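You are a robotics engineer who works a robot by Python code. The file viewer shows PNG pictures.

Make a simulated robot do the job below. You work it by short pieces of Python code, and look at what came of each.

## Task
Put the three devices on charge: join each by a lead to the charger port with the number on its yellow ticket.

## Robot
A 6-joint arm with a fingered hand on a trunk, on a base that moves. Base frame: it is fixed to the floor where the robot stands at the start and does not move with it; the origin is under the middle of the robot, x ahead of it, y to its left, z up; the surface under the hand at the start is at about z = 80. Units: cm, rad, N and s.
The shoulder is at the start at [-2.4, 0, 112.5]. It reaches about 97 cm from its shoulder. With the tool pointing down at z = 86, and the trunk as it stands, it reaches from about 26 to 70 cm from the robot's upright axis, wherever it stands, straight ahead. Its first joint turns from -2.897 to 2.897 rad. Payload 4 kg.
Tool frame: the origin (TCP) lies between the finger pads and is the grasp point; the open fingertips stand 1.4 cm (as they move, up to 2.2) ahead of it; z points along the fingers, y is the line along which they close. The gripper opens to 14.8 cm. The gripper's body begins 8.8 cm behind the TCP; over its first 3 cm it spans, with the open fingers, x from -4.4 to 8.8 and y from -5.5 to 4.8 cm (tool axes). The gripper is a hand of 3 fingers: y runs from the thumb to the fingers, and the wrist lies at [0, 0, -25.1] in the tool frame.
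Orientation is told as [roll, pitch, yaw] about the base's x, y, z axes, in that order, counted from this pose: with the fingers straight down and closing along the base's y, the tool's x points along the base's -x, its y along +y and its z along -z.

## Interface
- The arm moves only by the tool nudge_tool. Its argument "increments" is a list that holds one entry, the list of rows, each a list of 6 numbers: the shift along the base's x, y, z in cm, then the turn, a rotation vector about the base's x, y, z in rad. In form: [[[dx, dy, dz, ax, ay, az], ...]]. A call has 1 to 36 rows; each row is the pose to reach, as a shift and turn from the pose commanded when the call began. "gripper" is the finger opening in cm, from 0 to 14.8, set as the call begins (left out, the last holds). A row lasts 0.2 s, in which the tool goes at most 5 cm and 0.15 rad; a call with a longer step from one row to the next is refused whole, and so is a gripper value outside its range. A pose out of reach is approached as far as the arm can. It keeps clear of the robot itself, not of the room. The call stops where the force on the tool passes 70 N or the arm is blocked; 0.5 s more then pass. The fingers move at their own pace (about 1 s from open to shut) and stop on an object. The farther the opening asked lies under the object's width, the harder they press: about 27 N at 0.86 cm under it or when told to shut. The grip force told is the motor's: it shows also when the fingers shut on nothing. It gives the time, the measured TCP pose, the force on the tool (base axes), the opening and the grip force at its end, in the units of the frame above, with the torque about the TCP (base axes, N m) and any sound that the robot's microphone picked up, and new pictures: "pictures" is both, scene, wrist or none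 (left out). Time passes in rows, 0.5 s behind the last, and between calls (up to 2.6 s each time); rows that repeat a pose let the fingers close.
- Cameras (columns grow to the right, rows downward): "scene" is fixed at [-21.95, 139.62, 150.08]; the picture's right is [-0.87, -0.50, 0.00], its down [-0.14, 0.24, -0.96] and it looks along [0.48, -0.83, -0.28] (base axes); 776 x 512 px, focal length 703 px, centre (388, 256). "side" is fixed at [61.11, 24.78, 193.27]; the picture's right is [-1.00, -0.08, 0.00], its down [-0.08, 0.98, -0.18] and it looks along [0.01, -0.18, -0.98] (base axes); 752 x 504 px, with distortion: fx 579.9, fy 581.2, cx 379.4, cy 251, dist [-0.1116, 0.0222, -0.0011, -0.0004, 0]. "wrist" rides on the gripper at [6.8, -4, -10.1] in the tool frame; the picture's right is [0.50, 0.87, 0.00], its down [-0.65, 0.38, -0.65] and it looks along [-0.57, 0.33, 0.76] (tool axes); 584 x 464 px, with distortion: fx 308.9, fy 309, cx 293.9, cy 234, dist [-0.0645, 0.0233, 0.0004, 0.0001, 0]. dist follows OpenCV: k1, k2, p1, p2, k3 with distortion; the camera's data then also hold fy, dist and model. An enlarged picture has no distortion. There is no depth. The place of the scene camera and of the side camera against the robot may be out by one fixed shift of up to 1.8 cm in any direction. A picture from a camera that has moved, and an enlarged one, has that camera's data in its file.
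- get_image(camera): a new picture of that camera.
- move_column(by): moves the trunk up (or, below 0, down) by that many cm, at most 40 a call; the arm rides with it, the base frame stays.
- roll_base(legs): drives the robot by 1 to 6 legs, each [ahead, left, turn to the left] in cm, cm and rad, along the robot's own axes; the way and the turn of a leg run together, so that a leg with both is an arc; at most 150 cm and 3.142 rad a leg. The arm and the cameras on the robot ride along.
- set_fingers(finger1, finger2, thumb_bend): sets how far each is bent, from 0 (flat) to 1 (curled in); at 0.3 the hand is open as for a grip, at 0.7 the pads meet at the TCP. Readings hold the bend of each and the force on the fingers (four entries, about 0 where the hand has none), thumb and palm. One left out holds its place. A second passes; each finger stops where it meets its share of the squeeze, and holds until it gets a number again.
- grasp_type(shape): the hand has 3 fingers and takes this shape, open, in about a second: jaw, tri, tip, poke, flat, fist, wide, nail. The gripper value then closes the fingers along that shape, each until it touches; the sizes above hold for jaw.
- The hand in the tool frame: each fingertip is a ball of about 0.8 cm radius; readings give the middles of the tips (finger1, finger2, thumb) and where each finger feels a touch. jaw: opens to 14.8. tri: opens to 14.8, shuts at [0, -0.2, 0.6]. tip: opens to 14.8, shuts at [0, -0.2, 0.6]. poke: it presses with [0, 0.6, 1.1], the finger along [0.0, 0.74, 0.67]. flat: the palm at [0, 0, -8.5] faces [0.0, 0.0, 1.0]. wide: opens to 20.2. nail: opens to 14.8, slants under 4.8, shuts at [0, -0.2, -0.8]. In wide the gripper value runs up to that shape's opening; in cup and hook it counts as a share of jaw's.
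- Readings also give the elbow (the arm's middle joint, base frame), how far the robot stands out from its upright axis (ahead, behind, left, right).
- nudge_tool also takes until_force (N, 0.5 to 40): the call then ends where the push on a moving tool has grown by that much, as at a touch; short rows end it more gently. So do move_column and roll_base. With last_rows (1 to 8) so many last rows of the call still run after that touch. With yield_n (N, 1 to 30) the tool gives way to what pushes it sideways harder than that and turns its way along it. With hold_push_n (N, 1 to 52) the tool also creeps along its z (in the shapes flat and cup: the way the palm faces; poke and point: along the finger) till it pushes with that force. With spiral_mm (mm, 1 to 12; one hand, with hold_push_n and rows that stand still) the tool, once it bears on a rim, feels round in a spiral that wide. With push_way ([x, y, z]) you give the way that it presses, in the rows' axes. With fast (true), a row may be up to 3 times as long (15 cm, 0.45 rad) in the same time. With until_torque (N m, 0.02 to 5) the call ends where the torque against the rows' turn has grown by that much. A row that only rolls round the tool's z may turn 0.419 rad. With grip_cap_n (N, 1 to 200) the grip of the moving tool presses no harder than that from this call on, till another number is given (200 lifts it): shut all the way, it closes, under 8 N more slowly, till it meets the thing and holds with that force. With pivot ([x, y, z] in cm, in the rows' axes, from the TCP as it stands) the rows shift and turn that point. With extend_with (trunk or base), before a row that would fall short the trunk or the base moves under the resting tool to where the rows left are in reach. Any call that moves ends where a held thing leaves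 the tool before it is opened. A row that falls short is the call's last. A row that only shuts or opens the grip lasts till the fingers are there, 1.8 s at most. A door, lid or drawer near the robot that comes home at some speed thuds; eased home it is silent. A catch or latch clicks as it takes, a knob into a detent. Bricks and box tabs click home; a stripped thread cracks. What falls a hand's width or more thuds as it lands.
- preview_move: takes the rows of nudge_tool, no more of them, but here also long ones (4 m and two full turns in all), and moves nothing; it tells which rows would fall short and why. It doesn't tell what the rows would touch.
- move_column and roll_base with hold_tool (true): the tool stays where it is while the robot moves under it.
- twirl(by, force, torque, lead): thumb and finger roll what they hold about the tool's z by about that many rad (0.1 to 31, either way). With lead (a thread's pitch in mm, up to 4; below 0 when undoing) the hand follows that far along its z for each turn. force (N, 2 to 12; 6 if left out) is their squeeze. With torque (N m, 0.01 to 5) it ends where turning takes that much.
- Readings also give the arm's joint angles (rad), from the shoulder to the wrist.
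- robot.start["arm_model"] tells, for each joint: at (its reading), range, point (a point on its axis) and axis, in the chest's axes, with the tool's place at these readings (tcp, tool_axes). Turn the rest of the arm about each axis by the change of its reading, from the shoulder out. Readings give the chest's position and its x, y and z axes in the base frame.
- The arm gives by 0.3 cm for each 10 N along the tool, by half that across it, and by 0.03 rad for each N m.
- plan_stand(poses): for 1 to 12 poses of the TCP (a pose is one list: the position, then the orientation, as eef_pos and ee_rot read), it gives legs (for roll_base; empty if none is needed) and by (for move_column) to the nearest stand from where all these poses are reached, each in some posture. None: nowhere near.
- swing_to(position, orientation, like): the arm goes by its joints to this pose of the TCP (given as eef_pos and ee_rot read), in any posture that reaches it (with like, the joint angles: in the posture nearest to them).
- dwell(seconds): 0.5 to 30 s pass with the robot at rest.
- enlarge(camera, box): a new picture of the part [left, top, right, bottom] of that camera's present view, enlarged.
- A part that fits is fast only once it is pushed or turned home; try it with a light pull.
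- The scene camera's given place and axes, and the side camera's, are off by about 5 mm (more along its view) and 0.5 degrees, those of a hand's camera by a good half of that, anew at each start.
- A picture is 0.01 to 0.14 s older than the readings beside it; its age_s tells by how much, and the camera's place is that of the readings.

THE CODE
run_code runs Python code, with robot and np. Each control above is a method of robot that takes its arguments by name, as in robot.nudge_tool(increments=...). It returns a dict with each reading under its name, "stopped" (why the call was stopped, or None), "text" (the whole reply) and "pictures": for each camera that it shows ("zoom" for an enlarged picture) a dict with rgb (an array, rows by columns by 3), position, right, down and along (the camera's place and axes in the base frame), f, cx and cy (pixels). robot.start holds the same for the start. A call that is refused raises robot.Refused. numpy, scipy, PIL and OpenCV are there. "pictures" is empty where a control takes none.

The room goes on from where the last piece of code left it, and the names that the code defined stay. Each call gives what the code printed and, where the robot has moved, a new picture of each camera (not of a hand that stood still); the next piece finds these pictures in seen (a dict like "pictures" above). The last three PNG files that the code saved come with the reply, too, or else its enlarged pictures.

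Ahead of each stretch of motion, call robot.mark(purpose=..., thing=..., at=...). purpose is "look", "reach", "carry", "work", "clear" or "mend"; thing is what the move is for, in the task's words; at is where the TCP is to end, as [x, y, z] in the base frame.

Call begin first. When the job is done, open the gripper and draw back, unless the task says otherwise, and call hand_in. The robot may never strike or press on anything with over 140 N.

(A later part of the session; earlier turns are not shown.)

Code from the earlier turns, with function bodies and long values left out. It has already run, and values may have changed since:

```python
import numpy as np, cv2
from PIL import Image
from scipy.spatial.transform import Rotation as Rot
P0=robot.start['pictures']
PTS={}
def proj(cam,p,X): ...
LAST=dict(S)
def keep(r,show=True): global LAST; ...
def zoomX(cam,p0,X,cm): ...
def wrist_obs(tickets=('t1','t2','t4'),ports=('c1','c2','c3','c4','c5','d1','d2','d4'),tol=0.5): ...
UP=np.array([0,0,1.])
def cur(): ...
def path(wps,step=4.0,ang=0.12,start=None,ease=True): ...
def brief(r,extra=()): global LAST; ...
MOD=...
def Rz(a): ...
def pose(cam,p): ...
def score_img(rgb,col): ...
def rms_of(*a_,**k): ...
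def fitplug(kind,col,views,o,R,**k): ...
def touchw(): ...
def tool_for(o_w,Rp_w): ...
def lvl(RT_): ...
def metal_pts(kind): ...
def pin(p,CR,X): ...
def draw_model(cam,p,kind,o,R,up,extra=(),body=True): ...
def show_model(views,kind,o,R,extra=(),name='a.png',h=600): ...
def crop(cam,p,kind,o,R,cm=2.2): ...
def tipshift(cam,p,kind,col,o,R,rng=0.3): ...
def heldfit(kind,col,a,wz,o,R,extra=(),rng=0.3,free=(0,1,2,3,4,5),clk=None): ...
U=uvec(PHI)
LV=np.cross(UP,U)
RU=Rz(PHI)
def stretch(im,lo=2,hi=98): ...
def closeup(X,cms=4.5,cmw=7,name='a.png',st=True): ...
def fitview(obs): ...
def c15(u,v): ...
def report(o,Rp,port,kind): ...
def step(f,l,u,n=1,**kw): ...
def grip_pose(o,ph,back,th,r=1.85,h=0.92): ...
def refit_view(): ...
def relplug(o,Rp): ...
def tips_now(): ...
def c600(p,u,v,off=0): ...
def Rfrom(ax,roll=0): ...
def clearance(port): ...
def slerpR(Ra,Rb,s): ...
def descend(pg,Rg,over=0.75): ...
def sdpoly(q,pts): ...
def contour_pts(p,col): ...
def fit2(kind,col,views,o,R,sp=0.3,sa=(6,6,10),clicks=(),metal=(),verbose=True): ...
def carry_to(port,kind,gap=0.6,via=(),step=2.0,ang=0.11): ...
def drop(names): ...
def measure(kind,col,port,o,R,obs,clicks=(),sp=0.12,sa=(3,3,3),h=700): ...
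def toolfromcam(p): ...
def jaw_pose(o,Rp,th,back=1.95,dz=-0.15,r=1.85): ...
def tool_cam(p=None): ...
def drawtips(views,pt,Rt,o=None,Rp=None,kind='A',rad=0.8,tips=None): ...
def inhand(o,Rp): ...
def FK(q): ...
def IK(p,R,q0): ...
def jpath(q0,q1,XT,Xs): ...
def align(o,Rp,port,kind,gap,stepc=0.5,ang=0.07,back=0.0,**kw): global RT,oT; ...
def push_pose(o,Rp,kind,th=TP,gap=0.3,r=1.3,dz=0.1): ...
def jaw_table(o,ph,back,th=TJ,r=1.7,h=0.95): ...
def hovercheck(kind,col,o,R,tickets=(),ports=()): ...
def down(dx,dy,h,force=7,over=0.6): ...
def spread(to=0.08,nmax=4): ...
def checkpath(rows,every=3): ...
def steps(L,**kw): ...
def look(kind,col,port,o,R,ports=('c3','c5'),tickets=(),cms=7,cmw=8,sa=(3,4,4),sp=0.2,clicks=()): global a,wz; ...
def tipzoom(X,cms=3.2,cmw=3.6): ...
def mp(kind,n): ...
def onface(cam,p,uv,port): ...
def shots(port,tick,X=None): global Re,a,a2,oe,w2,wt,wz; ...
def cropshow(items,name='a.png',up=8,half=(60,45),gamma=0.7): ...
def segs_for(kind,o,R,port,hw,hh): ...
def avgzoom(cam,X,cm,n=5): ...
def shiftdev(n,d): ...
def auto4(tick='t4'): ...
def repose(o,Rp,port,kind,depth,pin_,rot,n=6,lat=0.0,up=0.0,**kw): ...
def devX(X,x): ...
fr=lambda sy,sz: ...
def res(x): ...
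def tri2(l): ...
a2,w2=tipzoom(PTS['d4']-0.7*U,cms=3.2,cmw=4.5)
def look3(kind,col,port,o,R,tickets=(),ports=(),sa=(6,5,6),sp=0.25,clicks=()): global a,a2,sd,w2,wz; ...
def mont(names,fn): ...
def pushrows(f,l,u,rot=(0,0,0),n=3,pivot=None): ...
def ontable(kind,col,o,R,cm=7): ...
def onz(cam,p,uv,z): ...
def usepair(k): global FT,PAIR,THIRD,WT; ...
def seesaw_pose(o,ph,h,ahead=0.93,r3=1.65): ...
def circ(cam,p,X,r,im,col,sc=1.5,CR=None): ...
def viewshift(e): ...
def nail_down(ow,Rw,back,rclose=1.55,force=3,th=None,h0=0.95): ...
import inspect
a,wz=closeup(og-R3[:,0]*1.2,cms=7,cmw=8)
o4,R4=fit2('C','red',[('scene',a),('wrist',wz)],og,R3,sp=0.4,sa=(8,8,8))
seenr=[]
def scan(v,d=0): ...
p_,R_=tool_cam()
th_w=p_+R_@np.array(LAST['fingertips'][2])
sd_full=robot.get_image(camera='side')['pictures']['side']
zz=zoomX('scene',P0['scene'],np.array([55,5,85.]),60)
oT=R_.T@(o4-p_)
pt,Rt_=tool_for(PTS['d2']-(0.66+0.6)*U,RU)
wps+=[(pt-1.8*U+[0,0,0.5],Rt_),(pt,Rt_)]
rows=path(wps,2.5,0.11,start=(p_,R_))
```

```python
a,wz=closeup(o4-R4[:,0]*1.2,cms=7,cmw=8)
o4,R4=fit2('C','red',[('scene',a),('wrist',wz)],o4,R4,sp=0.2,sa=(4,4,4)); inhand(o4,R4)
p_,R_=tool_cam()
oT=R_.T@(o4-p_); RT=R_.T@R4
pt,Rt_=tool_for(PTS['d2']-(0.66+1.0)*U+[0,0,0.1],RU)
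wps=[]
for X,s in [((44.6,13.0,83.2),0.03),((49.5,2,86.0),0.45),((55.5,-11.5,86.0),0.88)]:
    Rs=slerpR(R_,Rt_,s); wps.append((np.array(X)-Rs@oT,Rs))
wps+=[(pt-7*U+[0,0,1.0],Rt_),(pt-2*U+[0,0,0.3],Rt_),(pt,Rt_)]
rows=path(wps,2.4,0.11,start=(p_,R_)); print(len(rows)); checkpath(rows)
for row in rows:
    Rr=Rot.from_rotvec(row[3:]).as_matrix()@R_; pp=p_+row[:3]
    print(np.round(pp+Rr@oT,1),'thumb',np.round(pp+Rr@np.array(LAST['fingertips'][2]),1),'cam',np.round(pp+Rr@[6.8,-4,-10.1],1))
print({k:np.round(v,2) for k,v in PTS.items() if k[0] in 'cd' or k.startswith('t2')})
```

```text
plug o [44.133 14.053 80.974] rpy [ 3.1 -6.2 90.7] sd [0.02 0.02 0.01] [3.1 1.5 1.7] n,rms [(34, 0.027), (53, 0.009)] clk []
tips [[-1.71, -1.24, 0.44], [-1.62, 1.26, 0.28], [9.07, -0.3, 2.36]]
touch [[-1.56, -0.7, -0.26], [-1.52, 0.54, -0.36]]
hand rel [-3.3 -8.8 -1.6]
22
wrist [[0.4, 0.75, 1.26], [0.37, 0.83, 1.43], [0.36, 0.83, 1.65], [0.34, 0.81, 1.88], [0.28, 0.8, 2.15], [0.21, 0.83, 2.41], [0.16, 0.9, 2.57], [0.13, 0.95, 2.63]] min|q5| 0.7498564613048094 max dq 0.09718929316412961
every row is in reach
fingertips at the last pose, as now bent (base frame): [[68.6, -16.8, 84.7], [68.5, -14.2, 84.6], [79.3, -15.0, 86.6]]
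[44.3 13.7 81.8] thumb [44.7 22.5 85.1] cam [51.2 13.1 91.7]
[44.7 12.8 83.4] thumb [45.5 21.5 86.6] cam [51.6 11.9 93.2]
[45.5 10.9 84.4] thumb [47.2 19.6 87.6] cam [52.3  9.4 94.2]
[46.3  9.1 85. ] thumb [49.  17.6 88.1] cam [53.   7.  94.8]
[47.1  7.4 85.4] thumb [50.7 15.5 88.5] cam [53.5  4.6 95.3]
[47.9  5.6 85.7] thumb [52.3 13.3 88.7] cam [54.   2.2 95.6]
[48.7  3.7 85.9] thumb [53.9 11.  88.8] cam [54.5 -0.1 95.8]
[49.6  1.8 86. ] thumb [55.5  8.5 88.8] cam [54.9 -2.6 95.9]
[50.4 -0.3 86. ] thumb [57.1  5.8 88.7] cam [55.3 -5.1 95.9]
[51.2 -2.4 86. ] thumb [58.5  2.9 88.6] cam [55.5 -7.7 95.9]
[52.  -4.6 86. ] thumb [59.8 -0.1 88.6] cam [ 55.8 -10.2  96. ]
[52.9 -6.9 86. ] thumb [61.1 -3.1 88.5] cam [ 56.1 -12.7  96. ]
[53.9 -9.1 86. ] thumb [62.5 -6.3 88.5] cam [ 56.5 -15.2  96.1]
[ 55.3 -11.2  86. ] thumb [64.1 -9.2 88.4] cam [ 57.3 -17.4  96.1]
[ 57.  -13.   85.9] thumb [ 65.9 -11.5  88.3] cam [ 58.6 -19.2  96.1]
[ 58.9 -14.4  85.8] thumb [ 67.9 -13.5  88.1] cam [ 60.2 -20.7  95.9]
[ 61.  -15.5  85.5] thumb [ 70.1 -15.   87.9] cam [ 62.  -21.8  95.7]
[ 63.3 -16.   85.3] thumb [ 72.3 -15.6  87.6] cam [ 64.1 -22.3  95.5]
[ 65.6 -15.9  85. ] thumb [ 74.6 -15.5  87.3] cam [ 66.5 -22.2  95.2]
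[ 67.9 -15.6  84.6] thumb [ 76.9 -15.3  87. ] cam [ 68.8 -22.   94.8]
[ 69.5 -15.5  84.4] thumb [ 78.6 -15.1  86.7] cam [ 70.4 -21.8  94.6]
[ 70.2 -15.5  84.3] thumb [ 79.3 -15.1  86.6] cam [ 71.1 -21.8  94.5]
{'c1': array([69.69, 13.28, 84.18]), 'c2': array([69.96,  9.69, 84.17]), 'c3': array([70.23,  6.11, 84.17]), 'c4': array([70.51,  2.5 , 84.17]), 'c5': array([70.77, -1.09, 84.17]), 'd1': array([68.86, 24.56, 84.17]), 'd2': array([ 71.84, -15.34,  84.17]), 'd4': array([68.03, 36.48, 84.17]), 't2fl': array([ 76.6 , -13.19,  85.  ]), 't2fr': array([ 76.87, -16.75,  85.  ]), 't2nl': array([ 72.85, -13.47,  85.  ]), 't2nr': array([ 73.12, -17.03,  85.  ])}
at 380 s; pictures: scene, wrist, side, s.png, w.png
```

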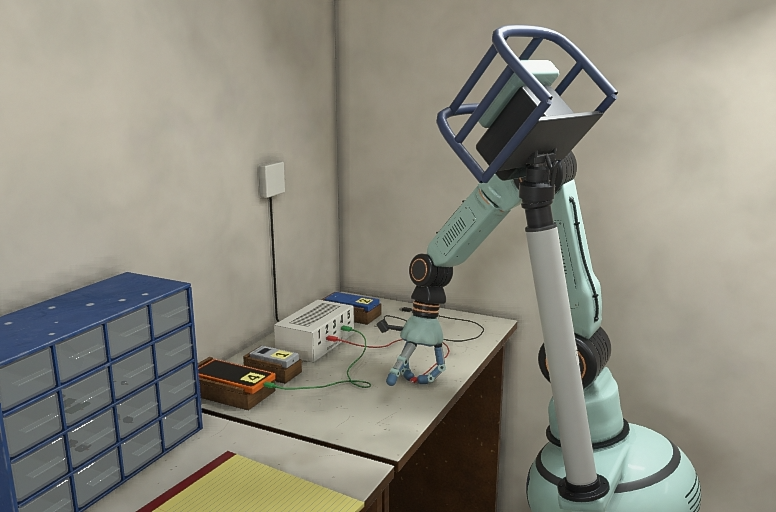

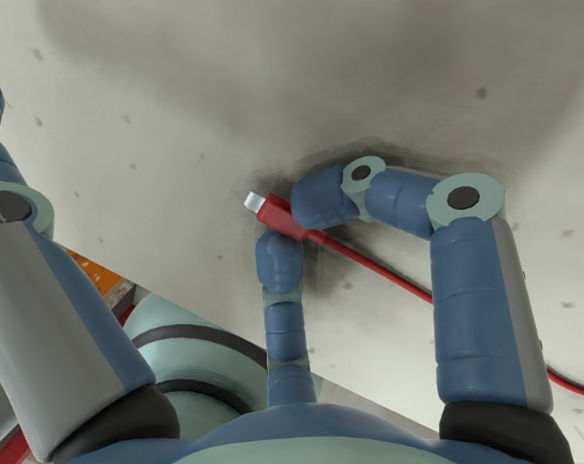

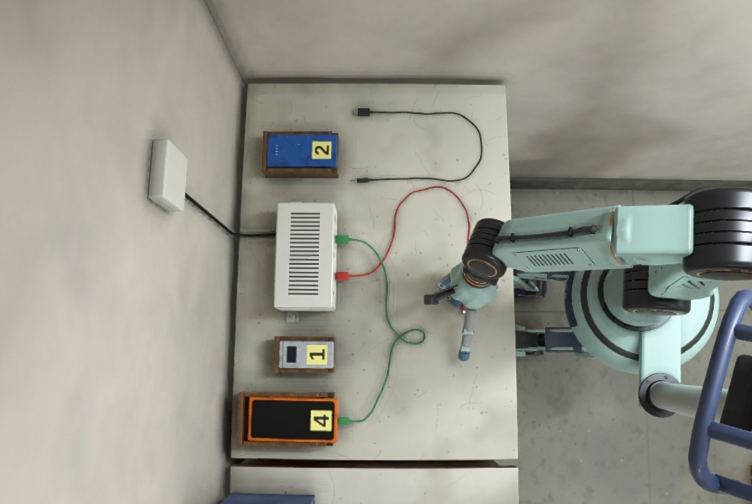

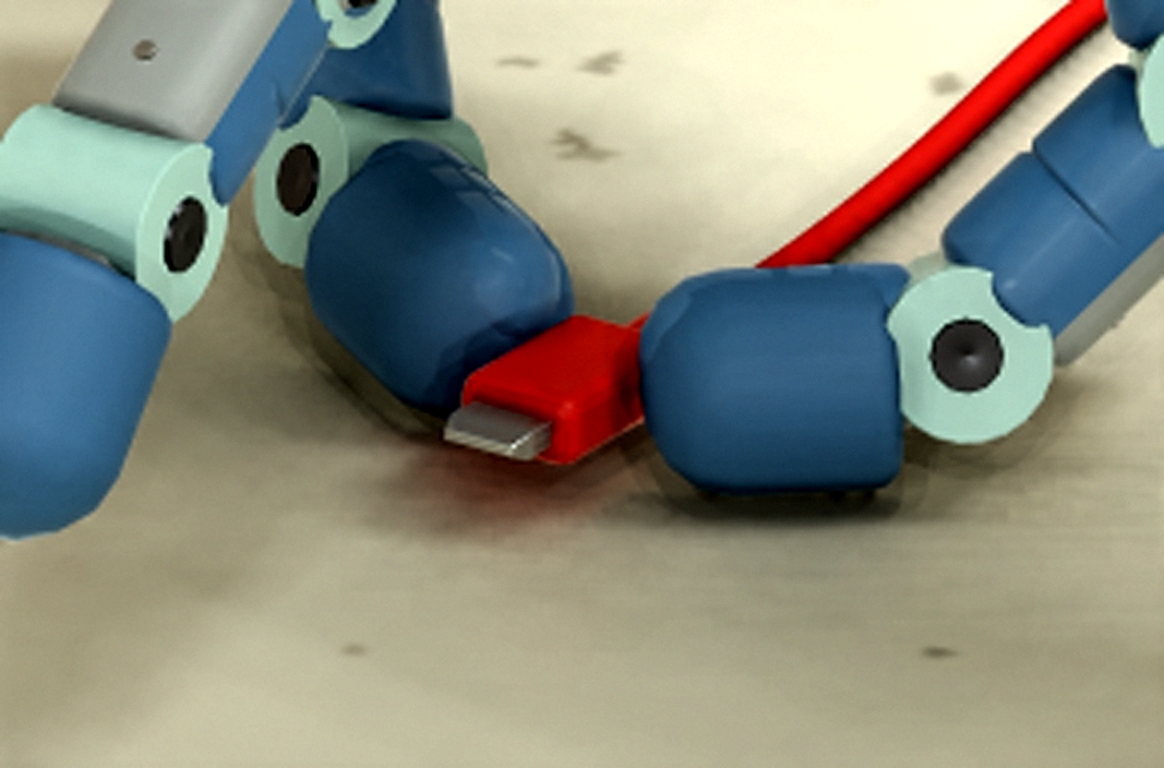

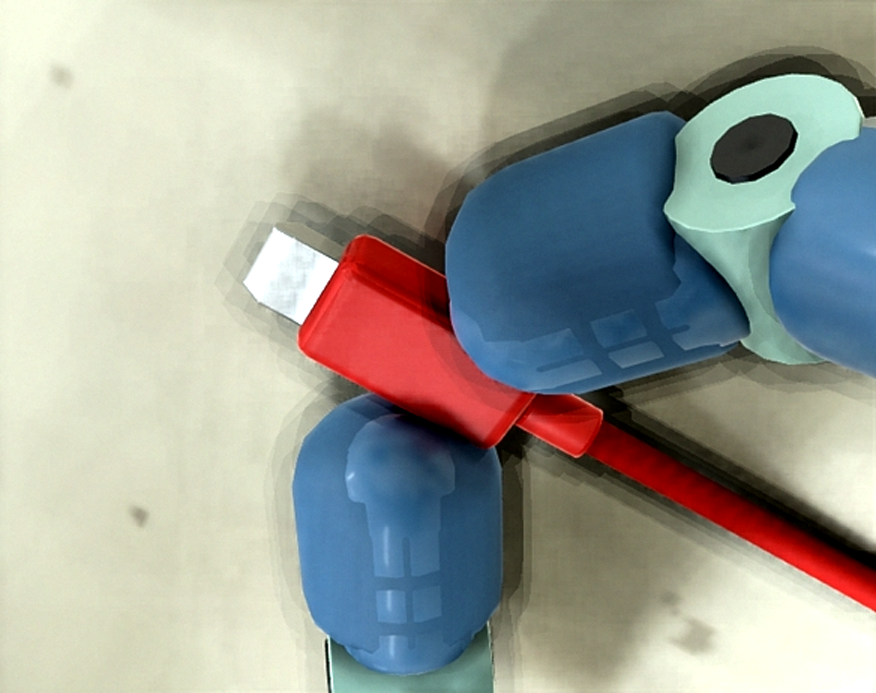

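```python
r=brief(robot.nudge_tool(increments=[rows]),('joint angles',))
p_,R_=cur(); og=p_+R_@oT; Rg=R_@RT
o5,R5=look3('C','red','d2',og,Rg,tickets=('t2',),ports=('d2',),sa=(8,12,8),sp=0.35)
```

```text
{'t': 385.1, 'eef_pos': [68.37, -15.67, 83.67], 'ee_rot': [-0.153, 0.055, 1.612], 'contact_force': [-0.6, 0.8, -0.7], 'wrist_torque': [0.01, 0.02, 0.05], 'gripper_force': 20.4, 'bend': [0.74, 0.74, 0.0], 'finger forces': [20.2, 20.3, 0.0, 0.0, 0.0, 0.0], 'fingertips': [[1.22, -0.28, -1.11], [-1.29, -0.28, -1.09], [-0.05, -11.24, -1.48]], 'touch': [[0.58, -0.29, -0.4], [-0.61, -0.3, -0.39], None], 'joint angles': [0.414, 0.419, 0.0, 1.4, 0.131, 0.955, 2.63]}
[('t2', array([0.06, 0.18])), ('d2', 'no')]
view e [ 0.134 -0.099 -0.07   0.     0.     0.   ] res [ 0.001  0.004  0.004 -0.002 -0.002  0.001 -0.005 -0.007]
plug o [ 70.098 -15.478  84.16 ] rpy [-3.4  0.5  2.3] sd [0.03 0.12 0.2 ] [6.2 4.5 2.6] n,rms [(60, 0.004)] clk []
tip rel. port (ahead,left,up) [-1.085 -0.034 -0.019] angles rel [-3.4  0.5 -2. ]
tips [[-1.64, -1.5, 0.59], [-1.64, 1.01, 0.58], [9.12, -0.23, 2.73]]
touch [[-1.52, -0.86, -0.1], [-1.51, 0.33, -0.11]]
hand rel [ 0.3 -9.2  0. ]
at 385 s; pictures: scene, wrist, side, s.png, w.png, b.png
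```

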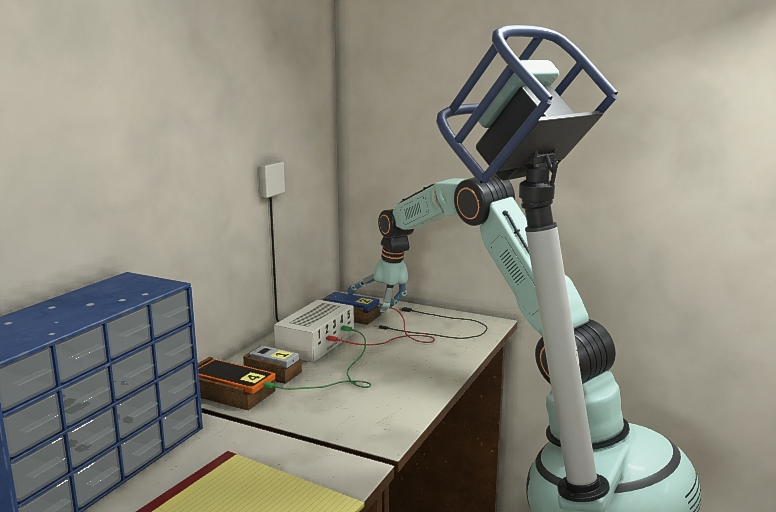

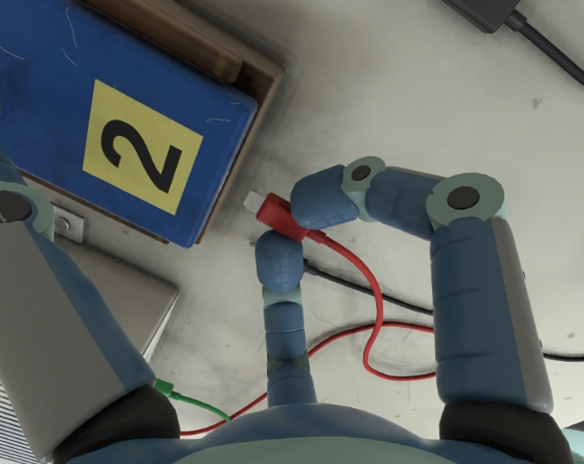

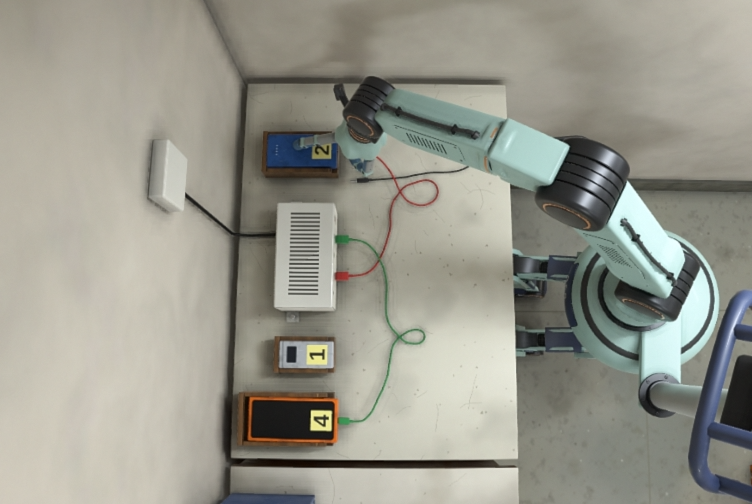

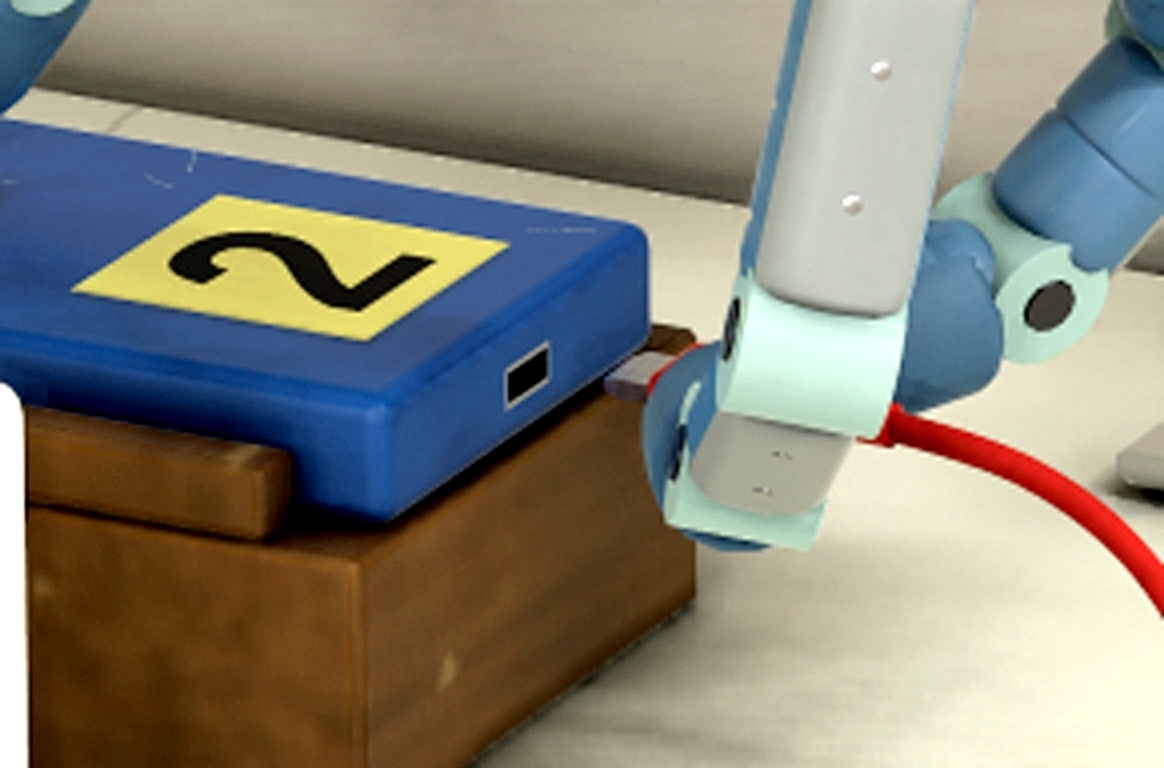

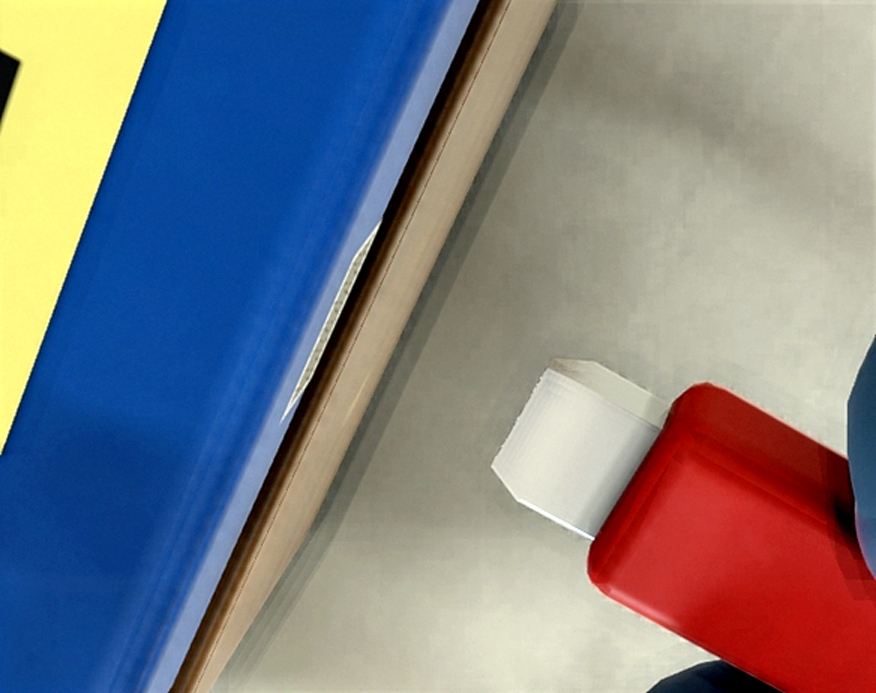

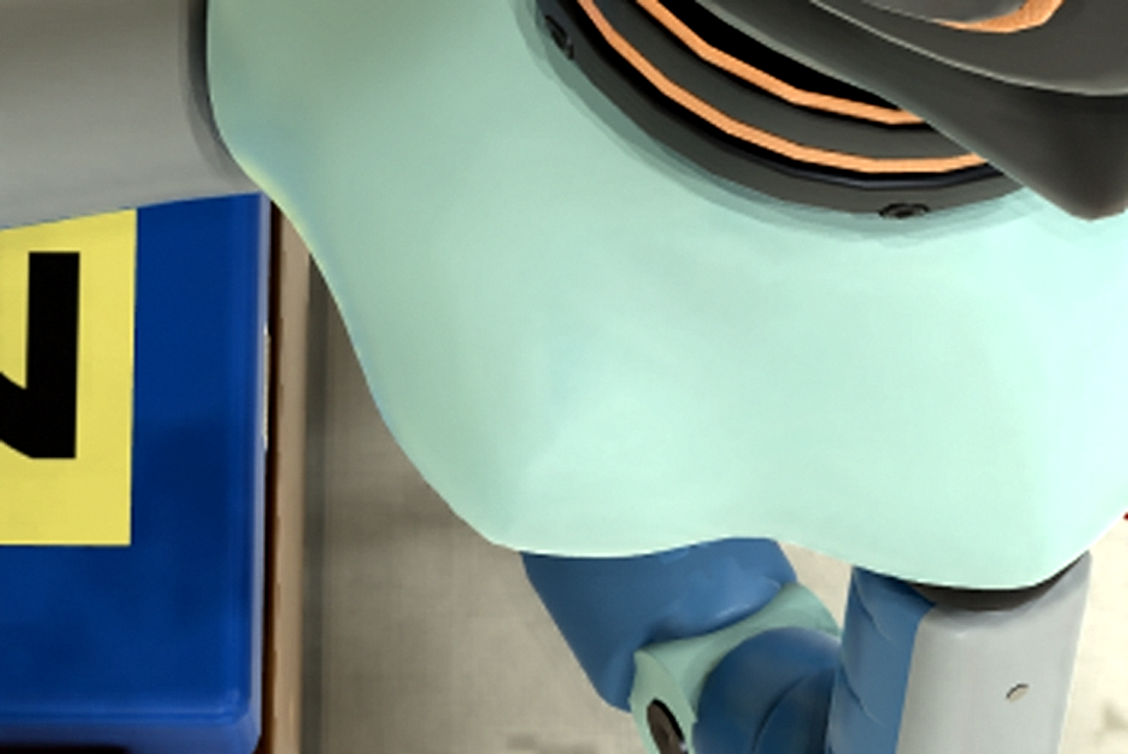

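```python
print(MOD['C'])
sa_=avgzoom('scene',PTS['d2']-1.0*U,4.0,n=6)
def big(p,name,f=1.5,g=0.8):
    im=(np.clip(p['rgb']/255.,0,1)**g*255).astype(np.uint8)
    Image.fromarray(cv2.resize(stretch(im),None,fx=f,fy=f,interpolation=cv2.INTER_CUBIC)).save(name)
big(sa_,'s.png')
p_,R_=tool_cam(); og=p_+R_@oT; Rg=R_@RT; report(og,Rg,'d2','C')
port=np.array([PTS['d2']+y*LV+z*UP for y in(-.45,.45) for z in(-.165,.165)])
show_model([('scene',sa_),('wrist',w2)],'C',og,Rg)
print(proj('scene',sa_,port)*1.5, proj('scene',sa_,PTS['d2'])*1.5)
```

```text
{'L': 2.2, 'w': 0.62, 'h': 0.33, 'l': 0.66, 'mw': 0.42, 'mh': 0.13, 'rad': 0.17, 'ch': 0.18, 'cy': 0.08, 'cz': 0.07}
tip rel. port (ahead,left,up) [-1.063 -0.165  0.24 ] angles rel [0.1 0.  0.2]
[[520.484 371.673]
 [520.458 344.461]
 [484.537 396.287]
 [484.493 368.977]] [[502.529 370.328]]
at 385 s; pictures: s.png, a.png
```

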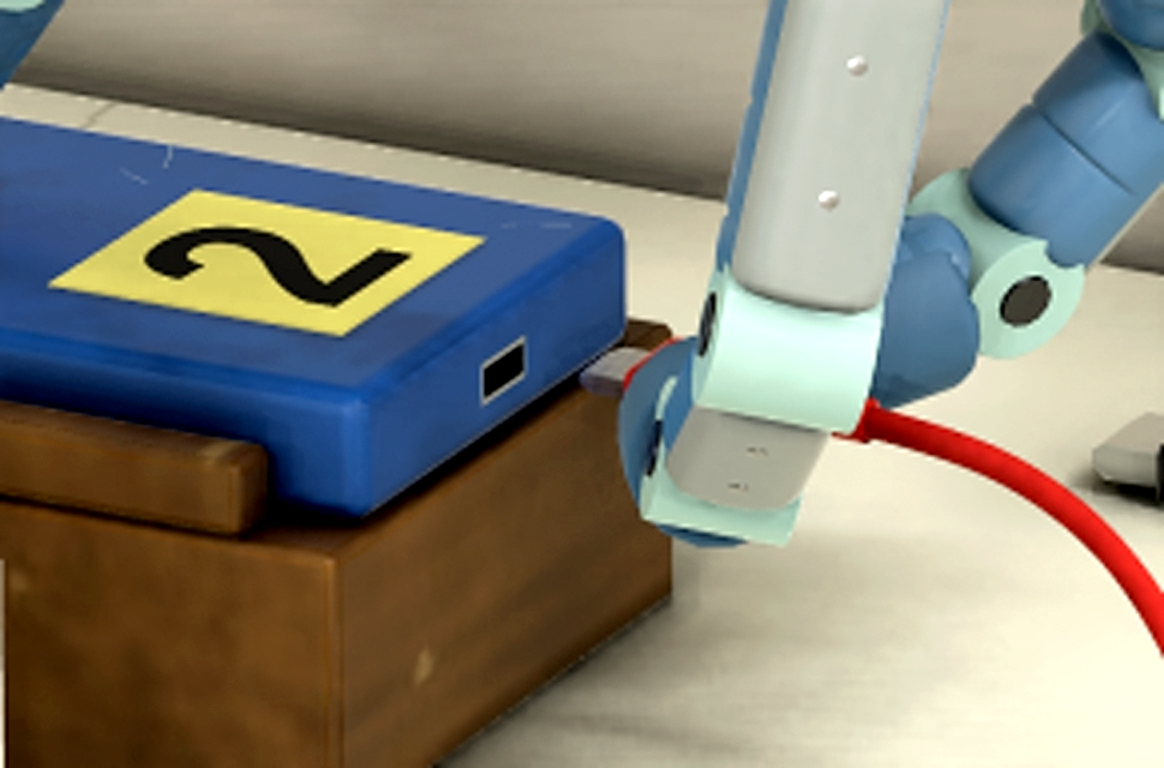

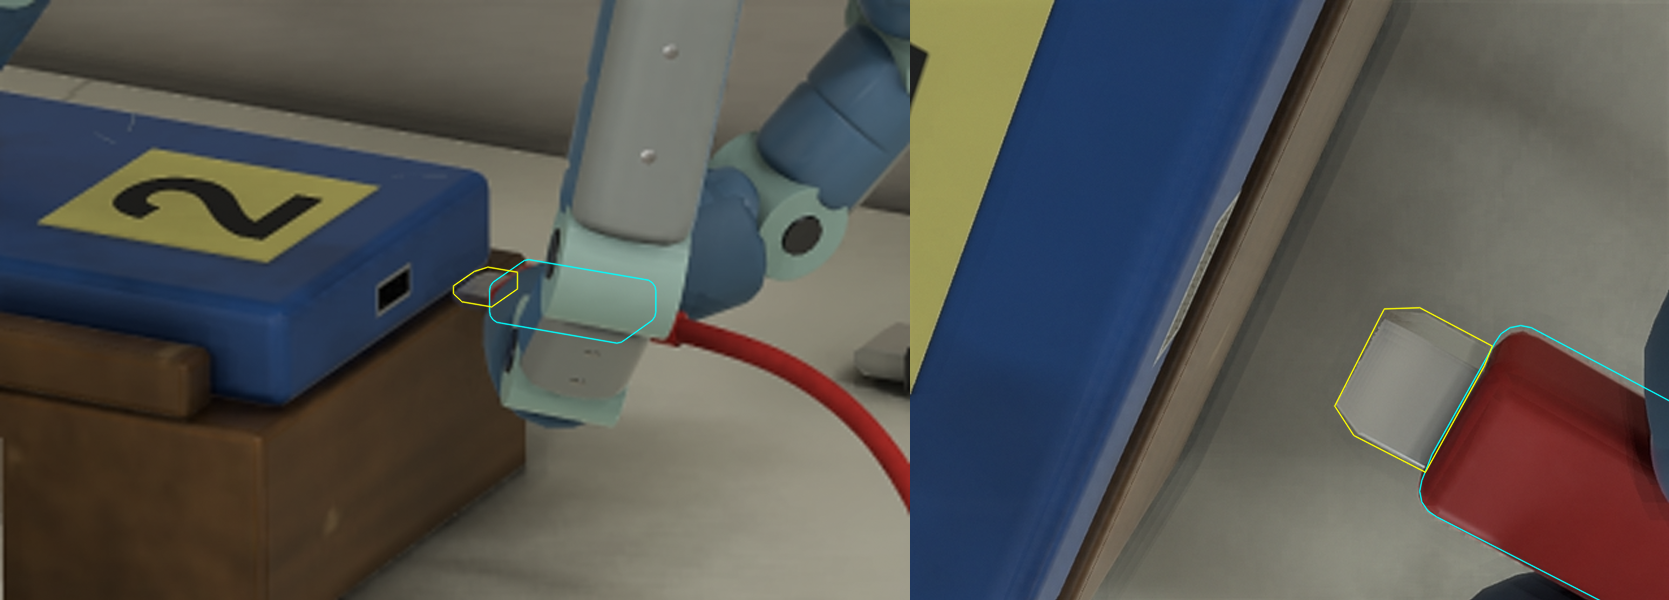

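```python
ck=[('scene',sa_,(0.66,0.34,0.0),c15(581,379)),('scene',sa_,(0.48,-0.42,0.13),c15(618,347)),('scene',sa_,(0.48,0.42,-0.13),c15(592,393))]
o5,R5=fit2('C','red',[('wrist',wz),('wrist',w2)],og,Rg,sp=0.2,sa=(4,4,4),clicks=ck); report(o5,R5,'d2','C'); inhand(o5,R5)
S=segs_for('C',o5,R5,'d2',0.45,0.165)
an=np.arange(17)*np.pi/8
for xx in (-3.1,):
    S.append(([o5+R5@np.array([xx,0.27*np.cos(t),0.27*np.sin(t)]) for t in an],(0,255,0)))
cropshow([('scene',sa_,PTS['d2']-0.7*U,S),('scene',sa_,o5-3.1*U,S),('wrist',wz,o5-2.6*U,S)],up=5,half=(65,45))
```

```text
plug o [ 70.12  -15.598  84.386] rpy [-2.4  4.5  5.7] sd [0.01 0.03 0.05] [1.8 2.  1.2] n,rms [(58, 0.017), (101, 0.006)] clk [-0.02  0.    0.03 -0.01 -0.01  0.01]
tip rel. port (ahead,left,up) [-1.074 -0.117  0.161] angles rel [-2.4  4.5  1.4]
tips [[-1.76, -1.26, 0.28], [-1.6, 1.25, 0.24], [8.89, -0.62, 3.11]]
touch [[-1.55, -0.63, -0.42], [-1.47, 0.55, -0.43]]
hand rel [ -0.5 -13.1  -3.4]
at 385 s; pictures: a.png
```

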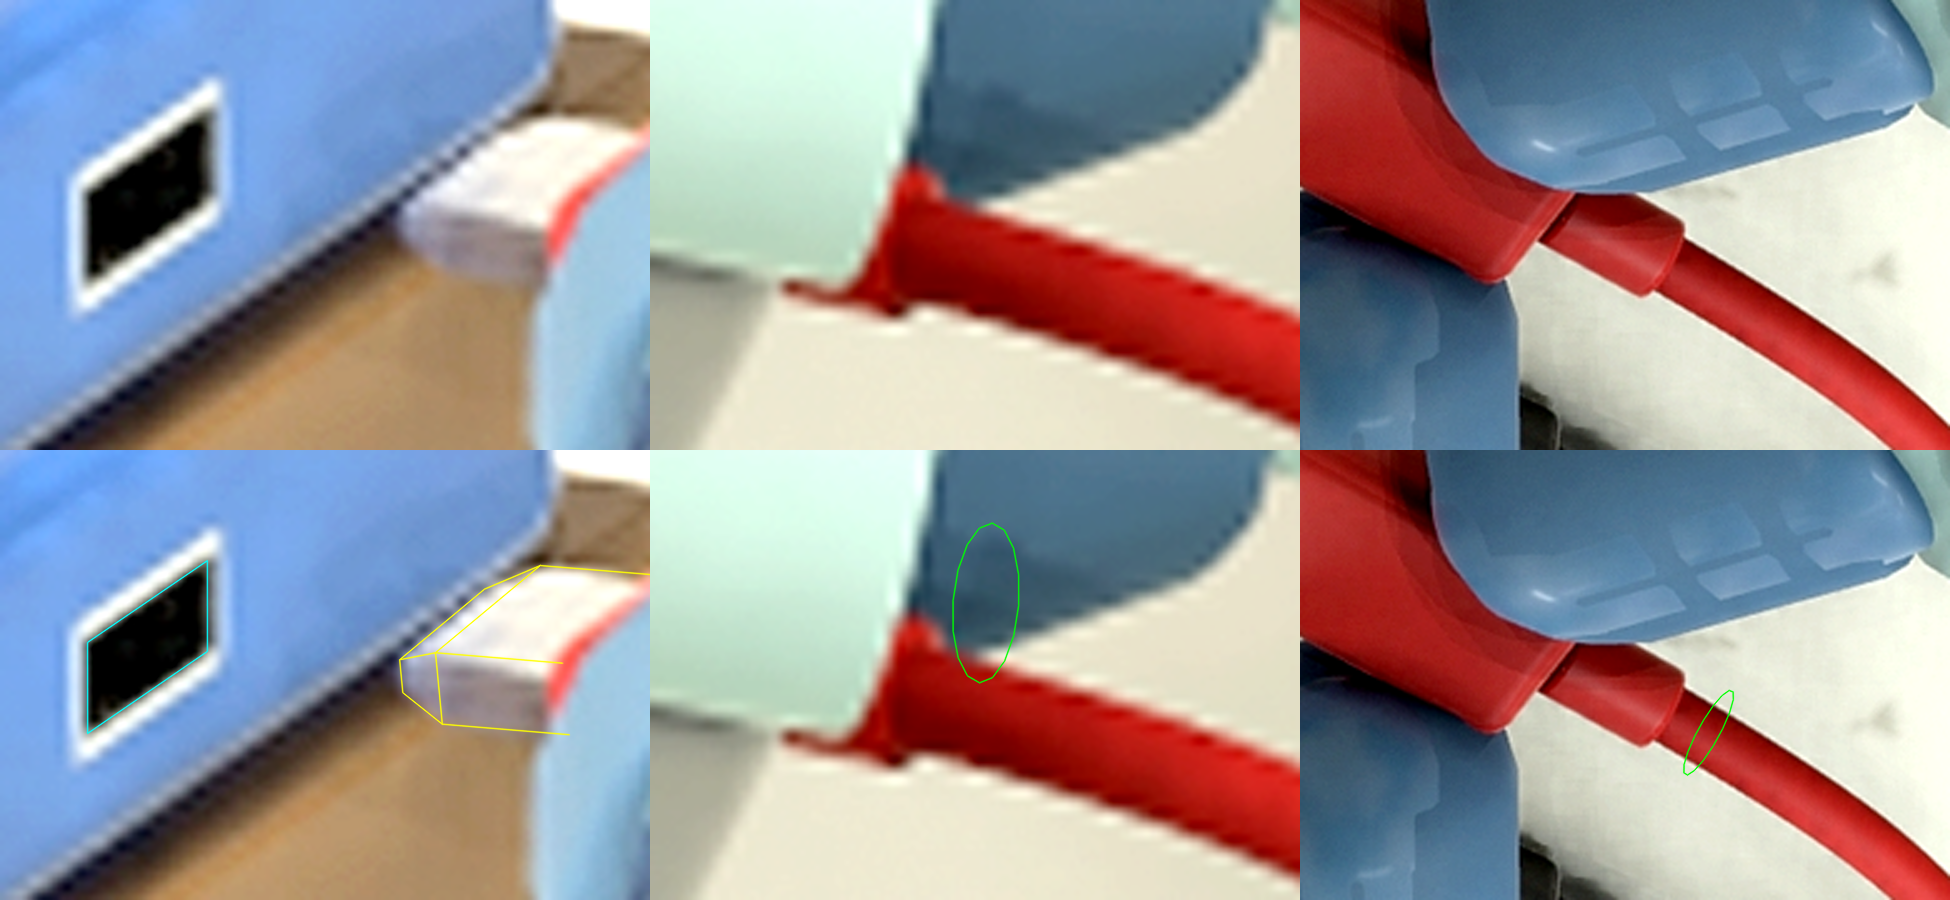

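```python
c1_=proj('scene',sa_,o5-3.1*U)[0]; us=np.array([int(c1_[0]-65),int(c1_[1]-45)])+(np.array([903-650,240])+0.5)/5-0.5
c2_=proj('wrist',wz,o5-2.6*U)[0]; uw=np.array([int(c2_[0]-130),int(c2_[1]-90)])+(np.array([1667-1300,263])+0.5)/2.5-0.5
Xs_=tri2([('scene',sa_,us),('wrist',wz,uw)]); print((Xs_-PTS['d2'])@RU, np.linalg.norm(Xs_-o5))
ck2=ck+[('scene',sa_,(-2.9,0,0),us),('wrist',wz,(-2.9,0,0),uw)]
o5,R5=fit2('C','red',[('wrist',wz),('wrist',w2)],og,Rg,sp=0.2,sa=(4,4,4),clicks=ck2); report(o5,R5,'d2','C'); inhand(o5,R5)
S=segs_for('C',o5,R5,'d2',0.45,0.165)
S.append(([o5+R5@np.array([-2.9,0.27*np.cos(t),0.27*np.sin(t)]) for t in an],(0,255,0)))
cropshow([('scene',sa_,PTS['d2']-0.7*U,S),('scene',sa_,o5-3.1*U,S),('wrist',w2,o5+0.3*U,S)],up=5,half=(65,45))
show_model([('wrist',wz),('wrist',w2)],'C',o5,R5,extra=[PTS['d2']+y*LV+z*UP for y in(-.45,.45) for z in(-.165,.165)],name='b.png',h=800)
```

```text
[-4.633 -0.014  0.176] 2.904414372462414
plug o [ 70.117 -15.578  84.343] rpy [-3.7  0.2  2.6] sd [0.01 0.01 0.01] [1.7 0.4 0.4] n,rms [(60, 0.01), (102, 0.003)] clk [-0.04 -0.    0.06 -0.01 -0.04  0.02  0.03 -0.01 -0.02 -0.01]
tip rel. port (ahead,left,up) [-1.073 -0.131  0.167] angles rel [-3.7  0.2 -1.7]
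tips [[-1.66, -1.38, 0.42], [-1.65, 1.13, 0.42], [9.12, -0.18, 2.5]]
touch [[-1.54, -0.74, -0.28], [-1.52, 0.45, -0.27]]
hand rel [ 0.6 -8.9 -0.3]
at 385 s; pictures: a.png
```

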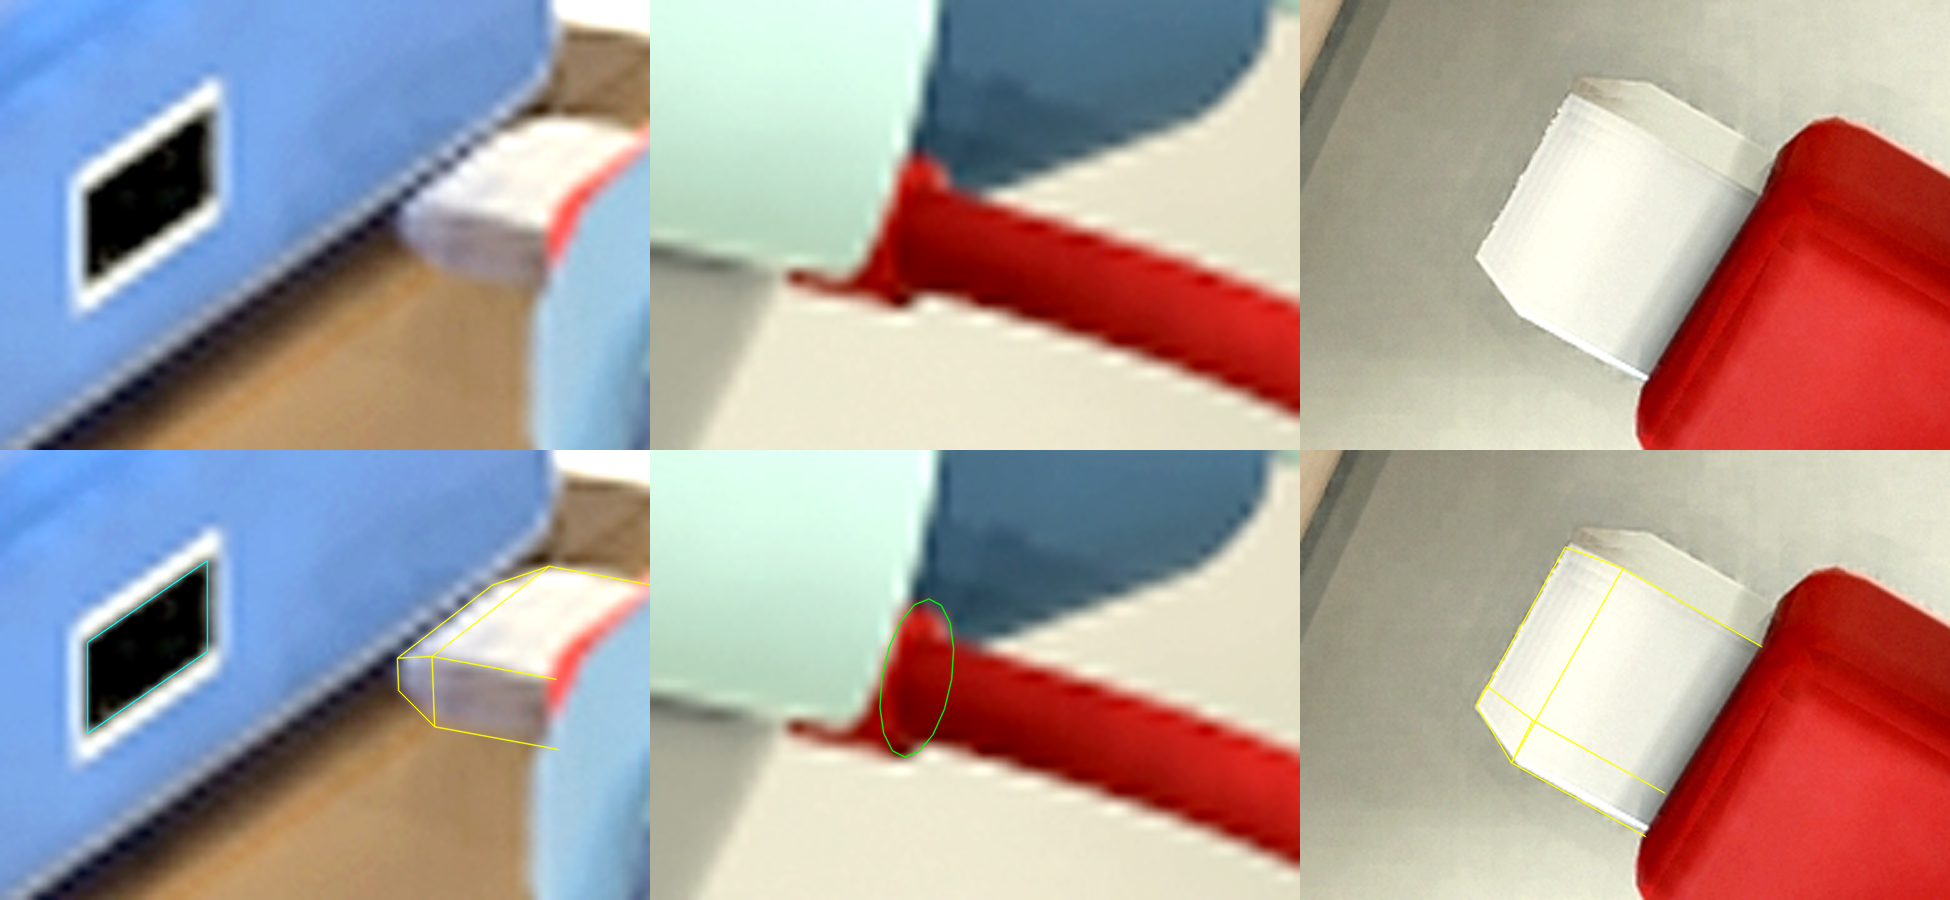

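View /workdir/runs/start0/b.png

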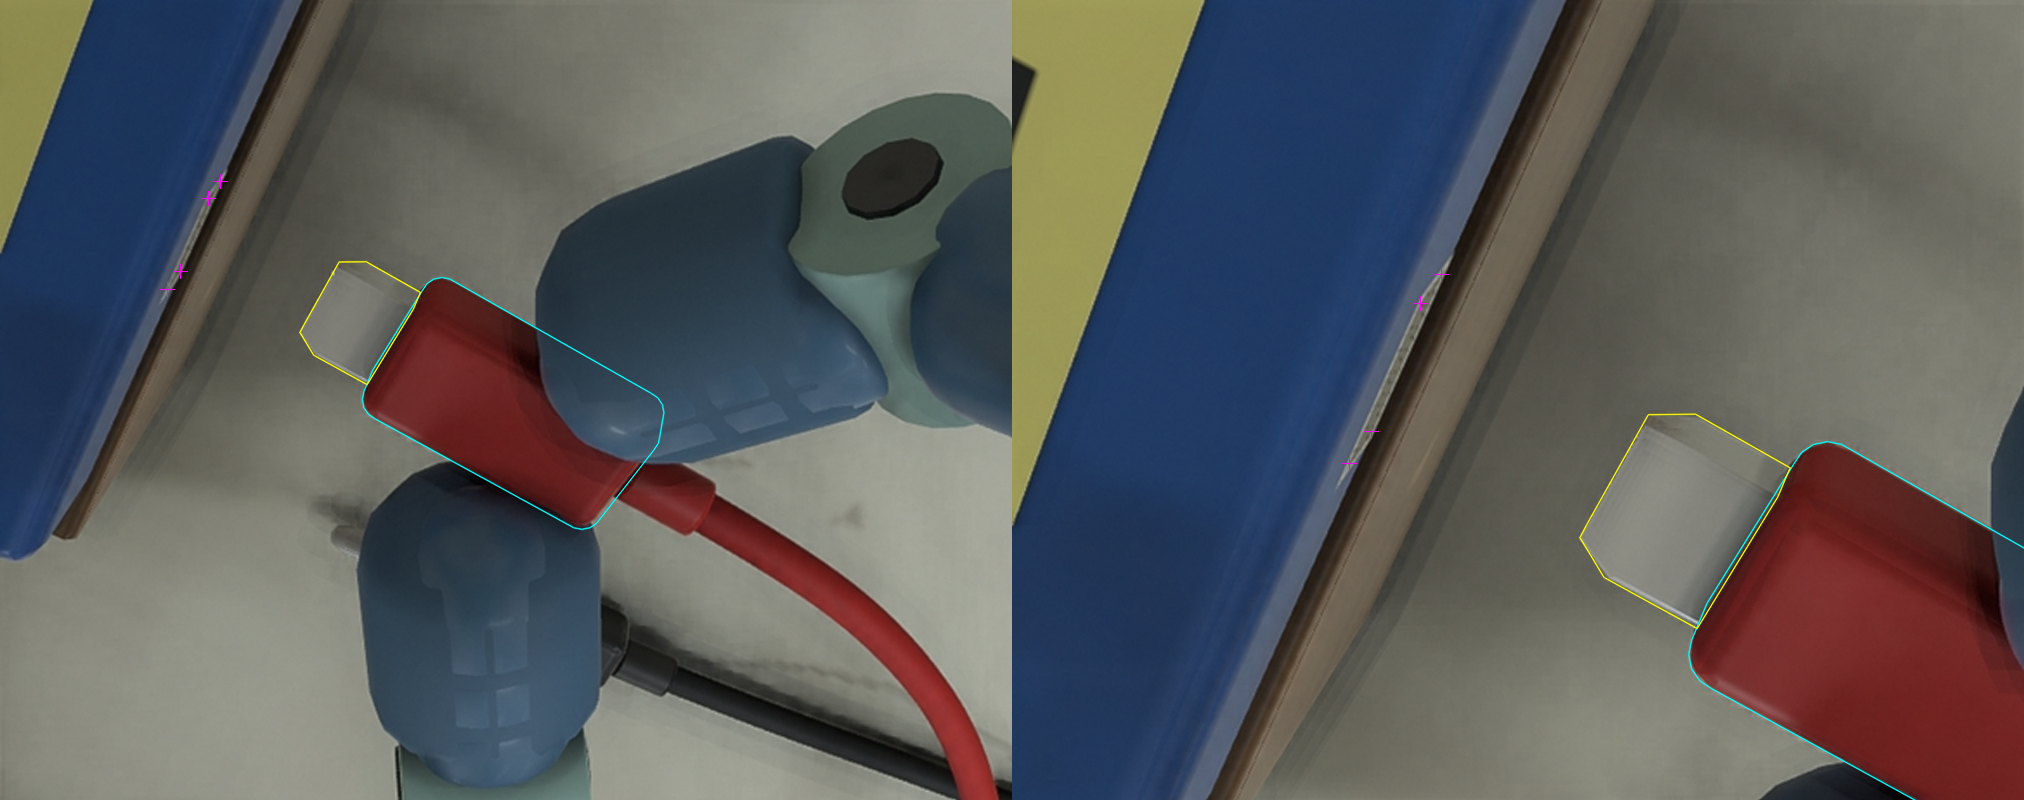

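```python
rows=align(o5,R5,'d2','C',gap=0.10,stepc=0.3,ang=0.03)
r=brief(robot.nudge_tool(increments=[rows]))
def lookC(kind,col,port,tick,hw=0.45,hh=0.165,sp=0.1,sa=(1.5,2,2)):
    global a,wz,w2,sa_
    a,wz=closeup(PTS[port]-1.6*U,cms=7,cmw=8)
    wrist_obs((tick,),()); refit_view()
    p_,R_=tool_cam(); og=p_+R_@oT; Rg=R_@RT; print('rigid:',end=' '); report(og,Rg,port,kind)
    w2=avgzoom('wrist',PTS[port]-0.7*U,4.5,n=1); sa_=avgzoom('scene',PTS[port]-1.0*U,4.0,n=5)
    o_,R_2=fit2(kind,col,[('wrist',wz),('wrist',w2)],og,Rg,sp=sp,sa=sa); report(o_,R_2,port,kind); inhand(o_,R_2)
    S=segs_for(kind,o_,R_2,port,hw,hh)
    S.append(([o_+R_2@np.array([-2.9,0.27*np.cos(t),0.27*np.sin(t)]) for t in an],(0,255,0)))
    cropshow([('scene',sa_,PTS[port]-0.3*U,S),('scene',sa_,o_-3.0*U,S),('wrist',w2,PTS[port]-0.3*U,S)],up=5,half=(65,45))
    return o_,R_2
o6,R6=lookC('C','red','d2','t2')
```

```text
n 4 q end [0.432 0.463 0.    1.33  0.207 1.017 2.556] f1 tip [-2.421 -1.384  0.418]
{'t': 386.3, 'eef_pos': [69.3, -15.3, 83.49], 'ee_rot': [-0.155, -0.009, 1.64], 'contact_force': [-0.6, 0.2, -0.6], 'wrist_torque': [0.0, -0.03, 0.01], 'gripper_force': 20.1, 'bend': [0.74, 0.74, 0.0], 'finger forces': [20.4, 20.1, 0.1, 0.0, 0.0, 0.0], 'fingertips': [[1.22, -0.28, -1.11], [-1.29, -0.28, -1.09], [-0.05, -11.24, -1.48]], 'touch': [[0.55, -0.27, -0.37], [-0.56, -0.31, -0.41], None]}
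[('t2', array([0.05, 0.33]))]
view e [ 0.195 -0.207 -0.14   0.     0.001 -0.   ] res [ 0.001  0.003  0.005 -0.002 -0.002  0.002 -0.005 -0.01 ]
rigid: tip rel. port (ahead,left,up) [-0.114  0.133 -0.062] angles rel [-0.   0.1 -0.1]
plug o [ 71.059 -15.228  84.067] rpy [-0.4 -0.   3.7] sd [0.01 0.05 0.07] [1.4 1.6 1.2] n,rms [(59, 0.008), (102, 0.003)] clk []
tip rel. port (ahead,left,up) [-0.108  0.16  -0.106] angles rel [-0.4 -0.  -0.6]
tips [[-1.65, -1.44, 0.46], [-1.66, 1.07, 0.48], [9.11, -0.15, 2.53]]
touch [[-1.55, -0.75, -0.26], [-1.52, 0.36, -0.2]]
hand rel [ 0.9 -8.8  0.1]
at 386 s; pictures: scene, wrist, side, s.png, w.png, a.png
```

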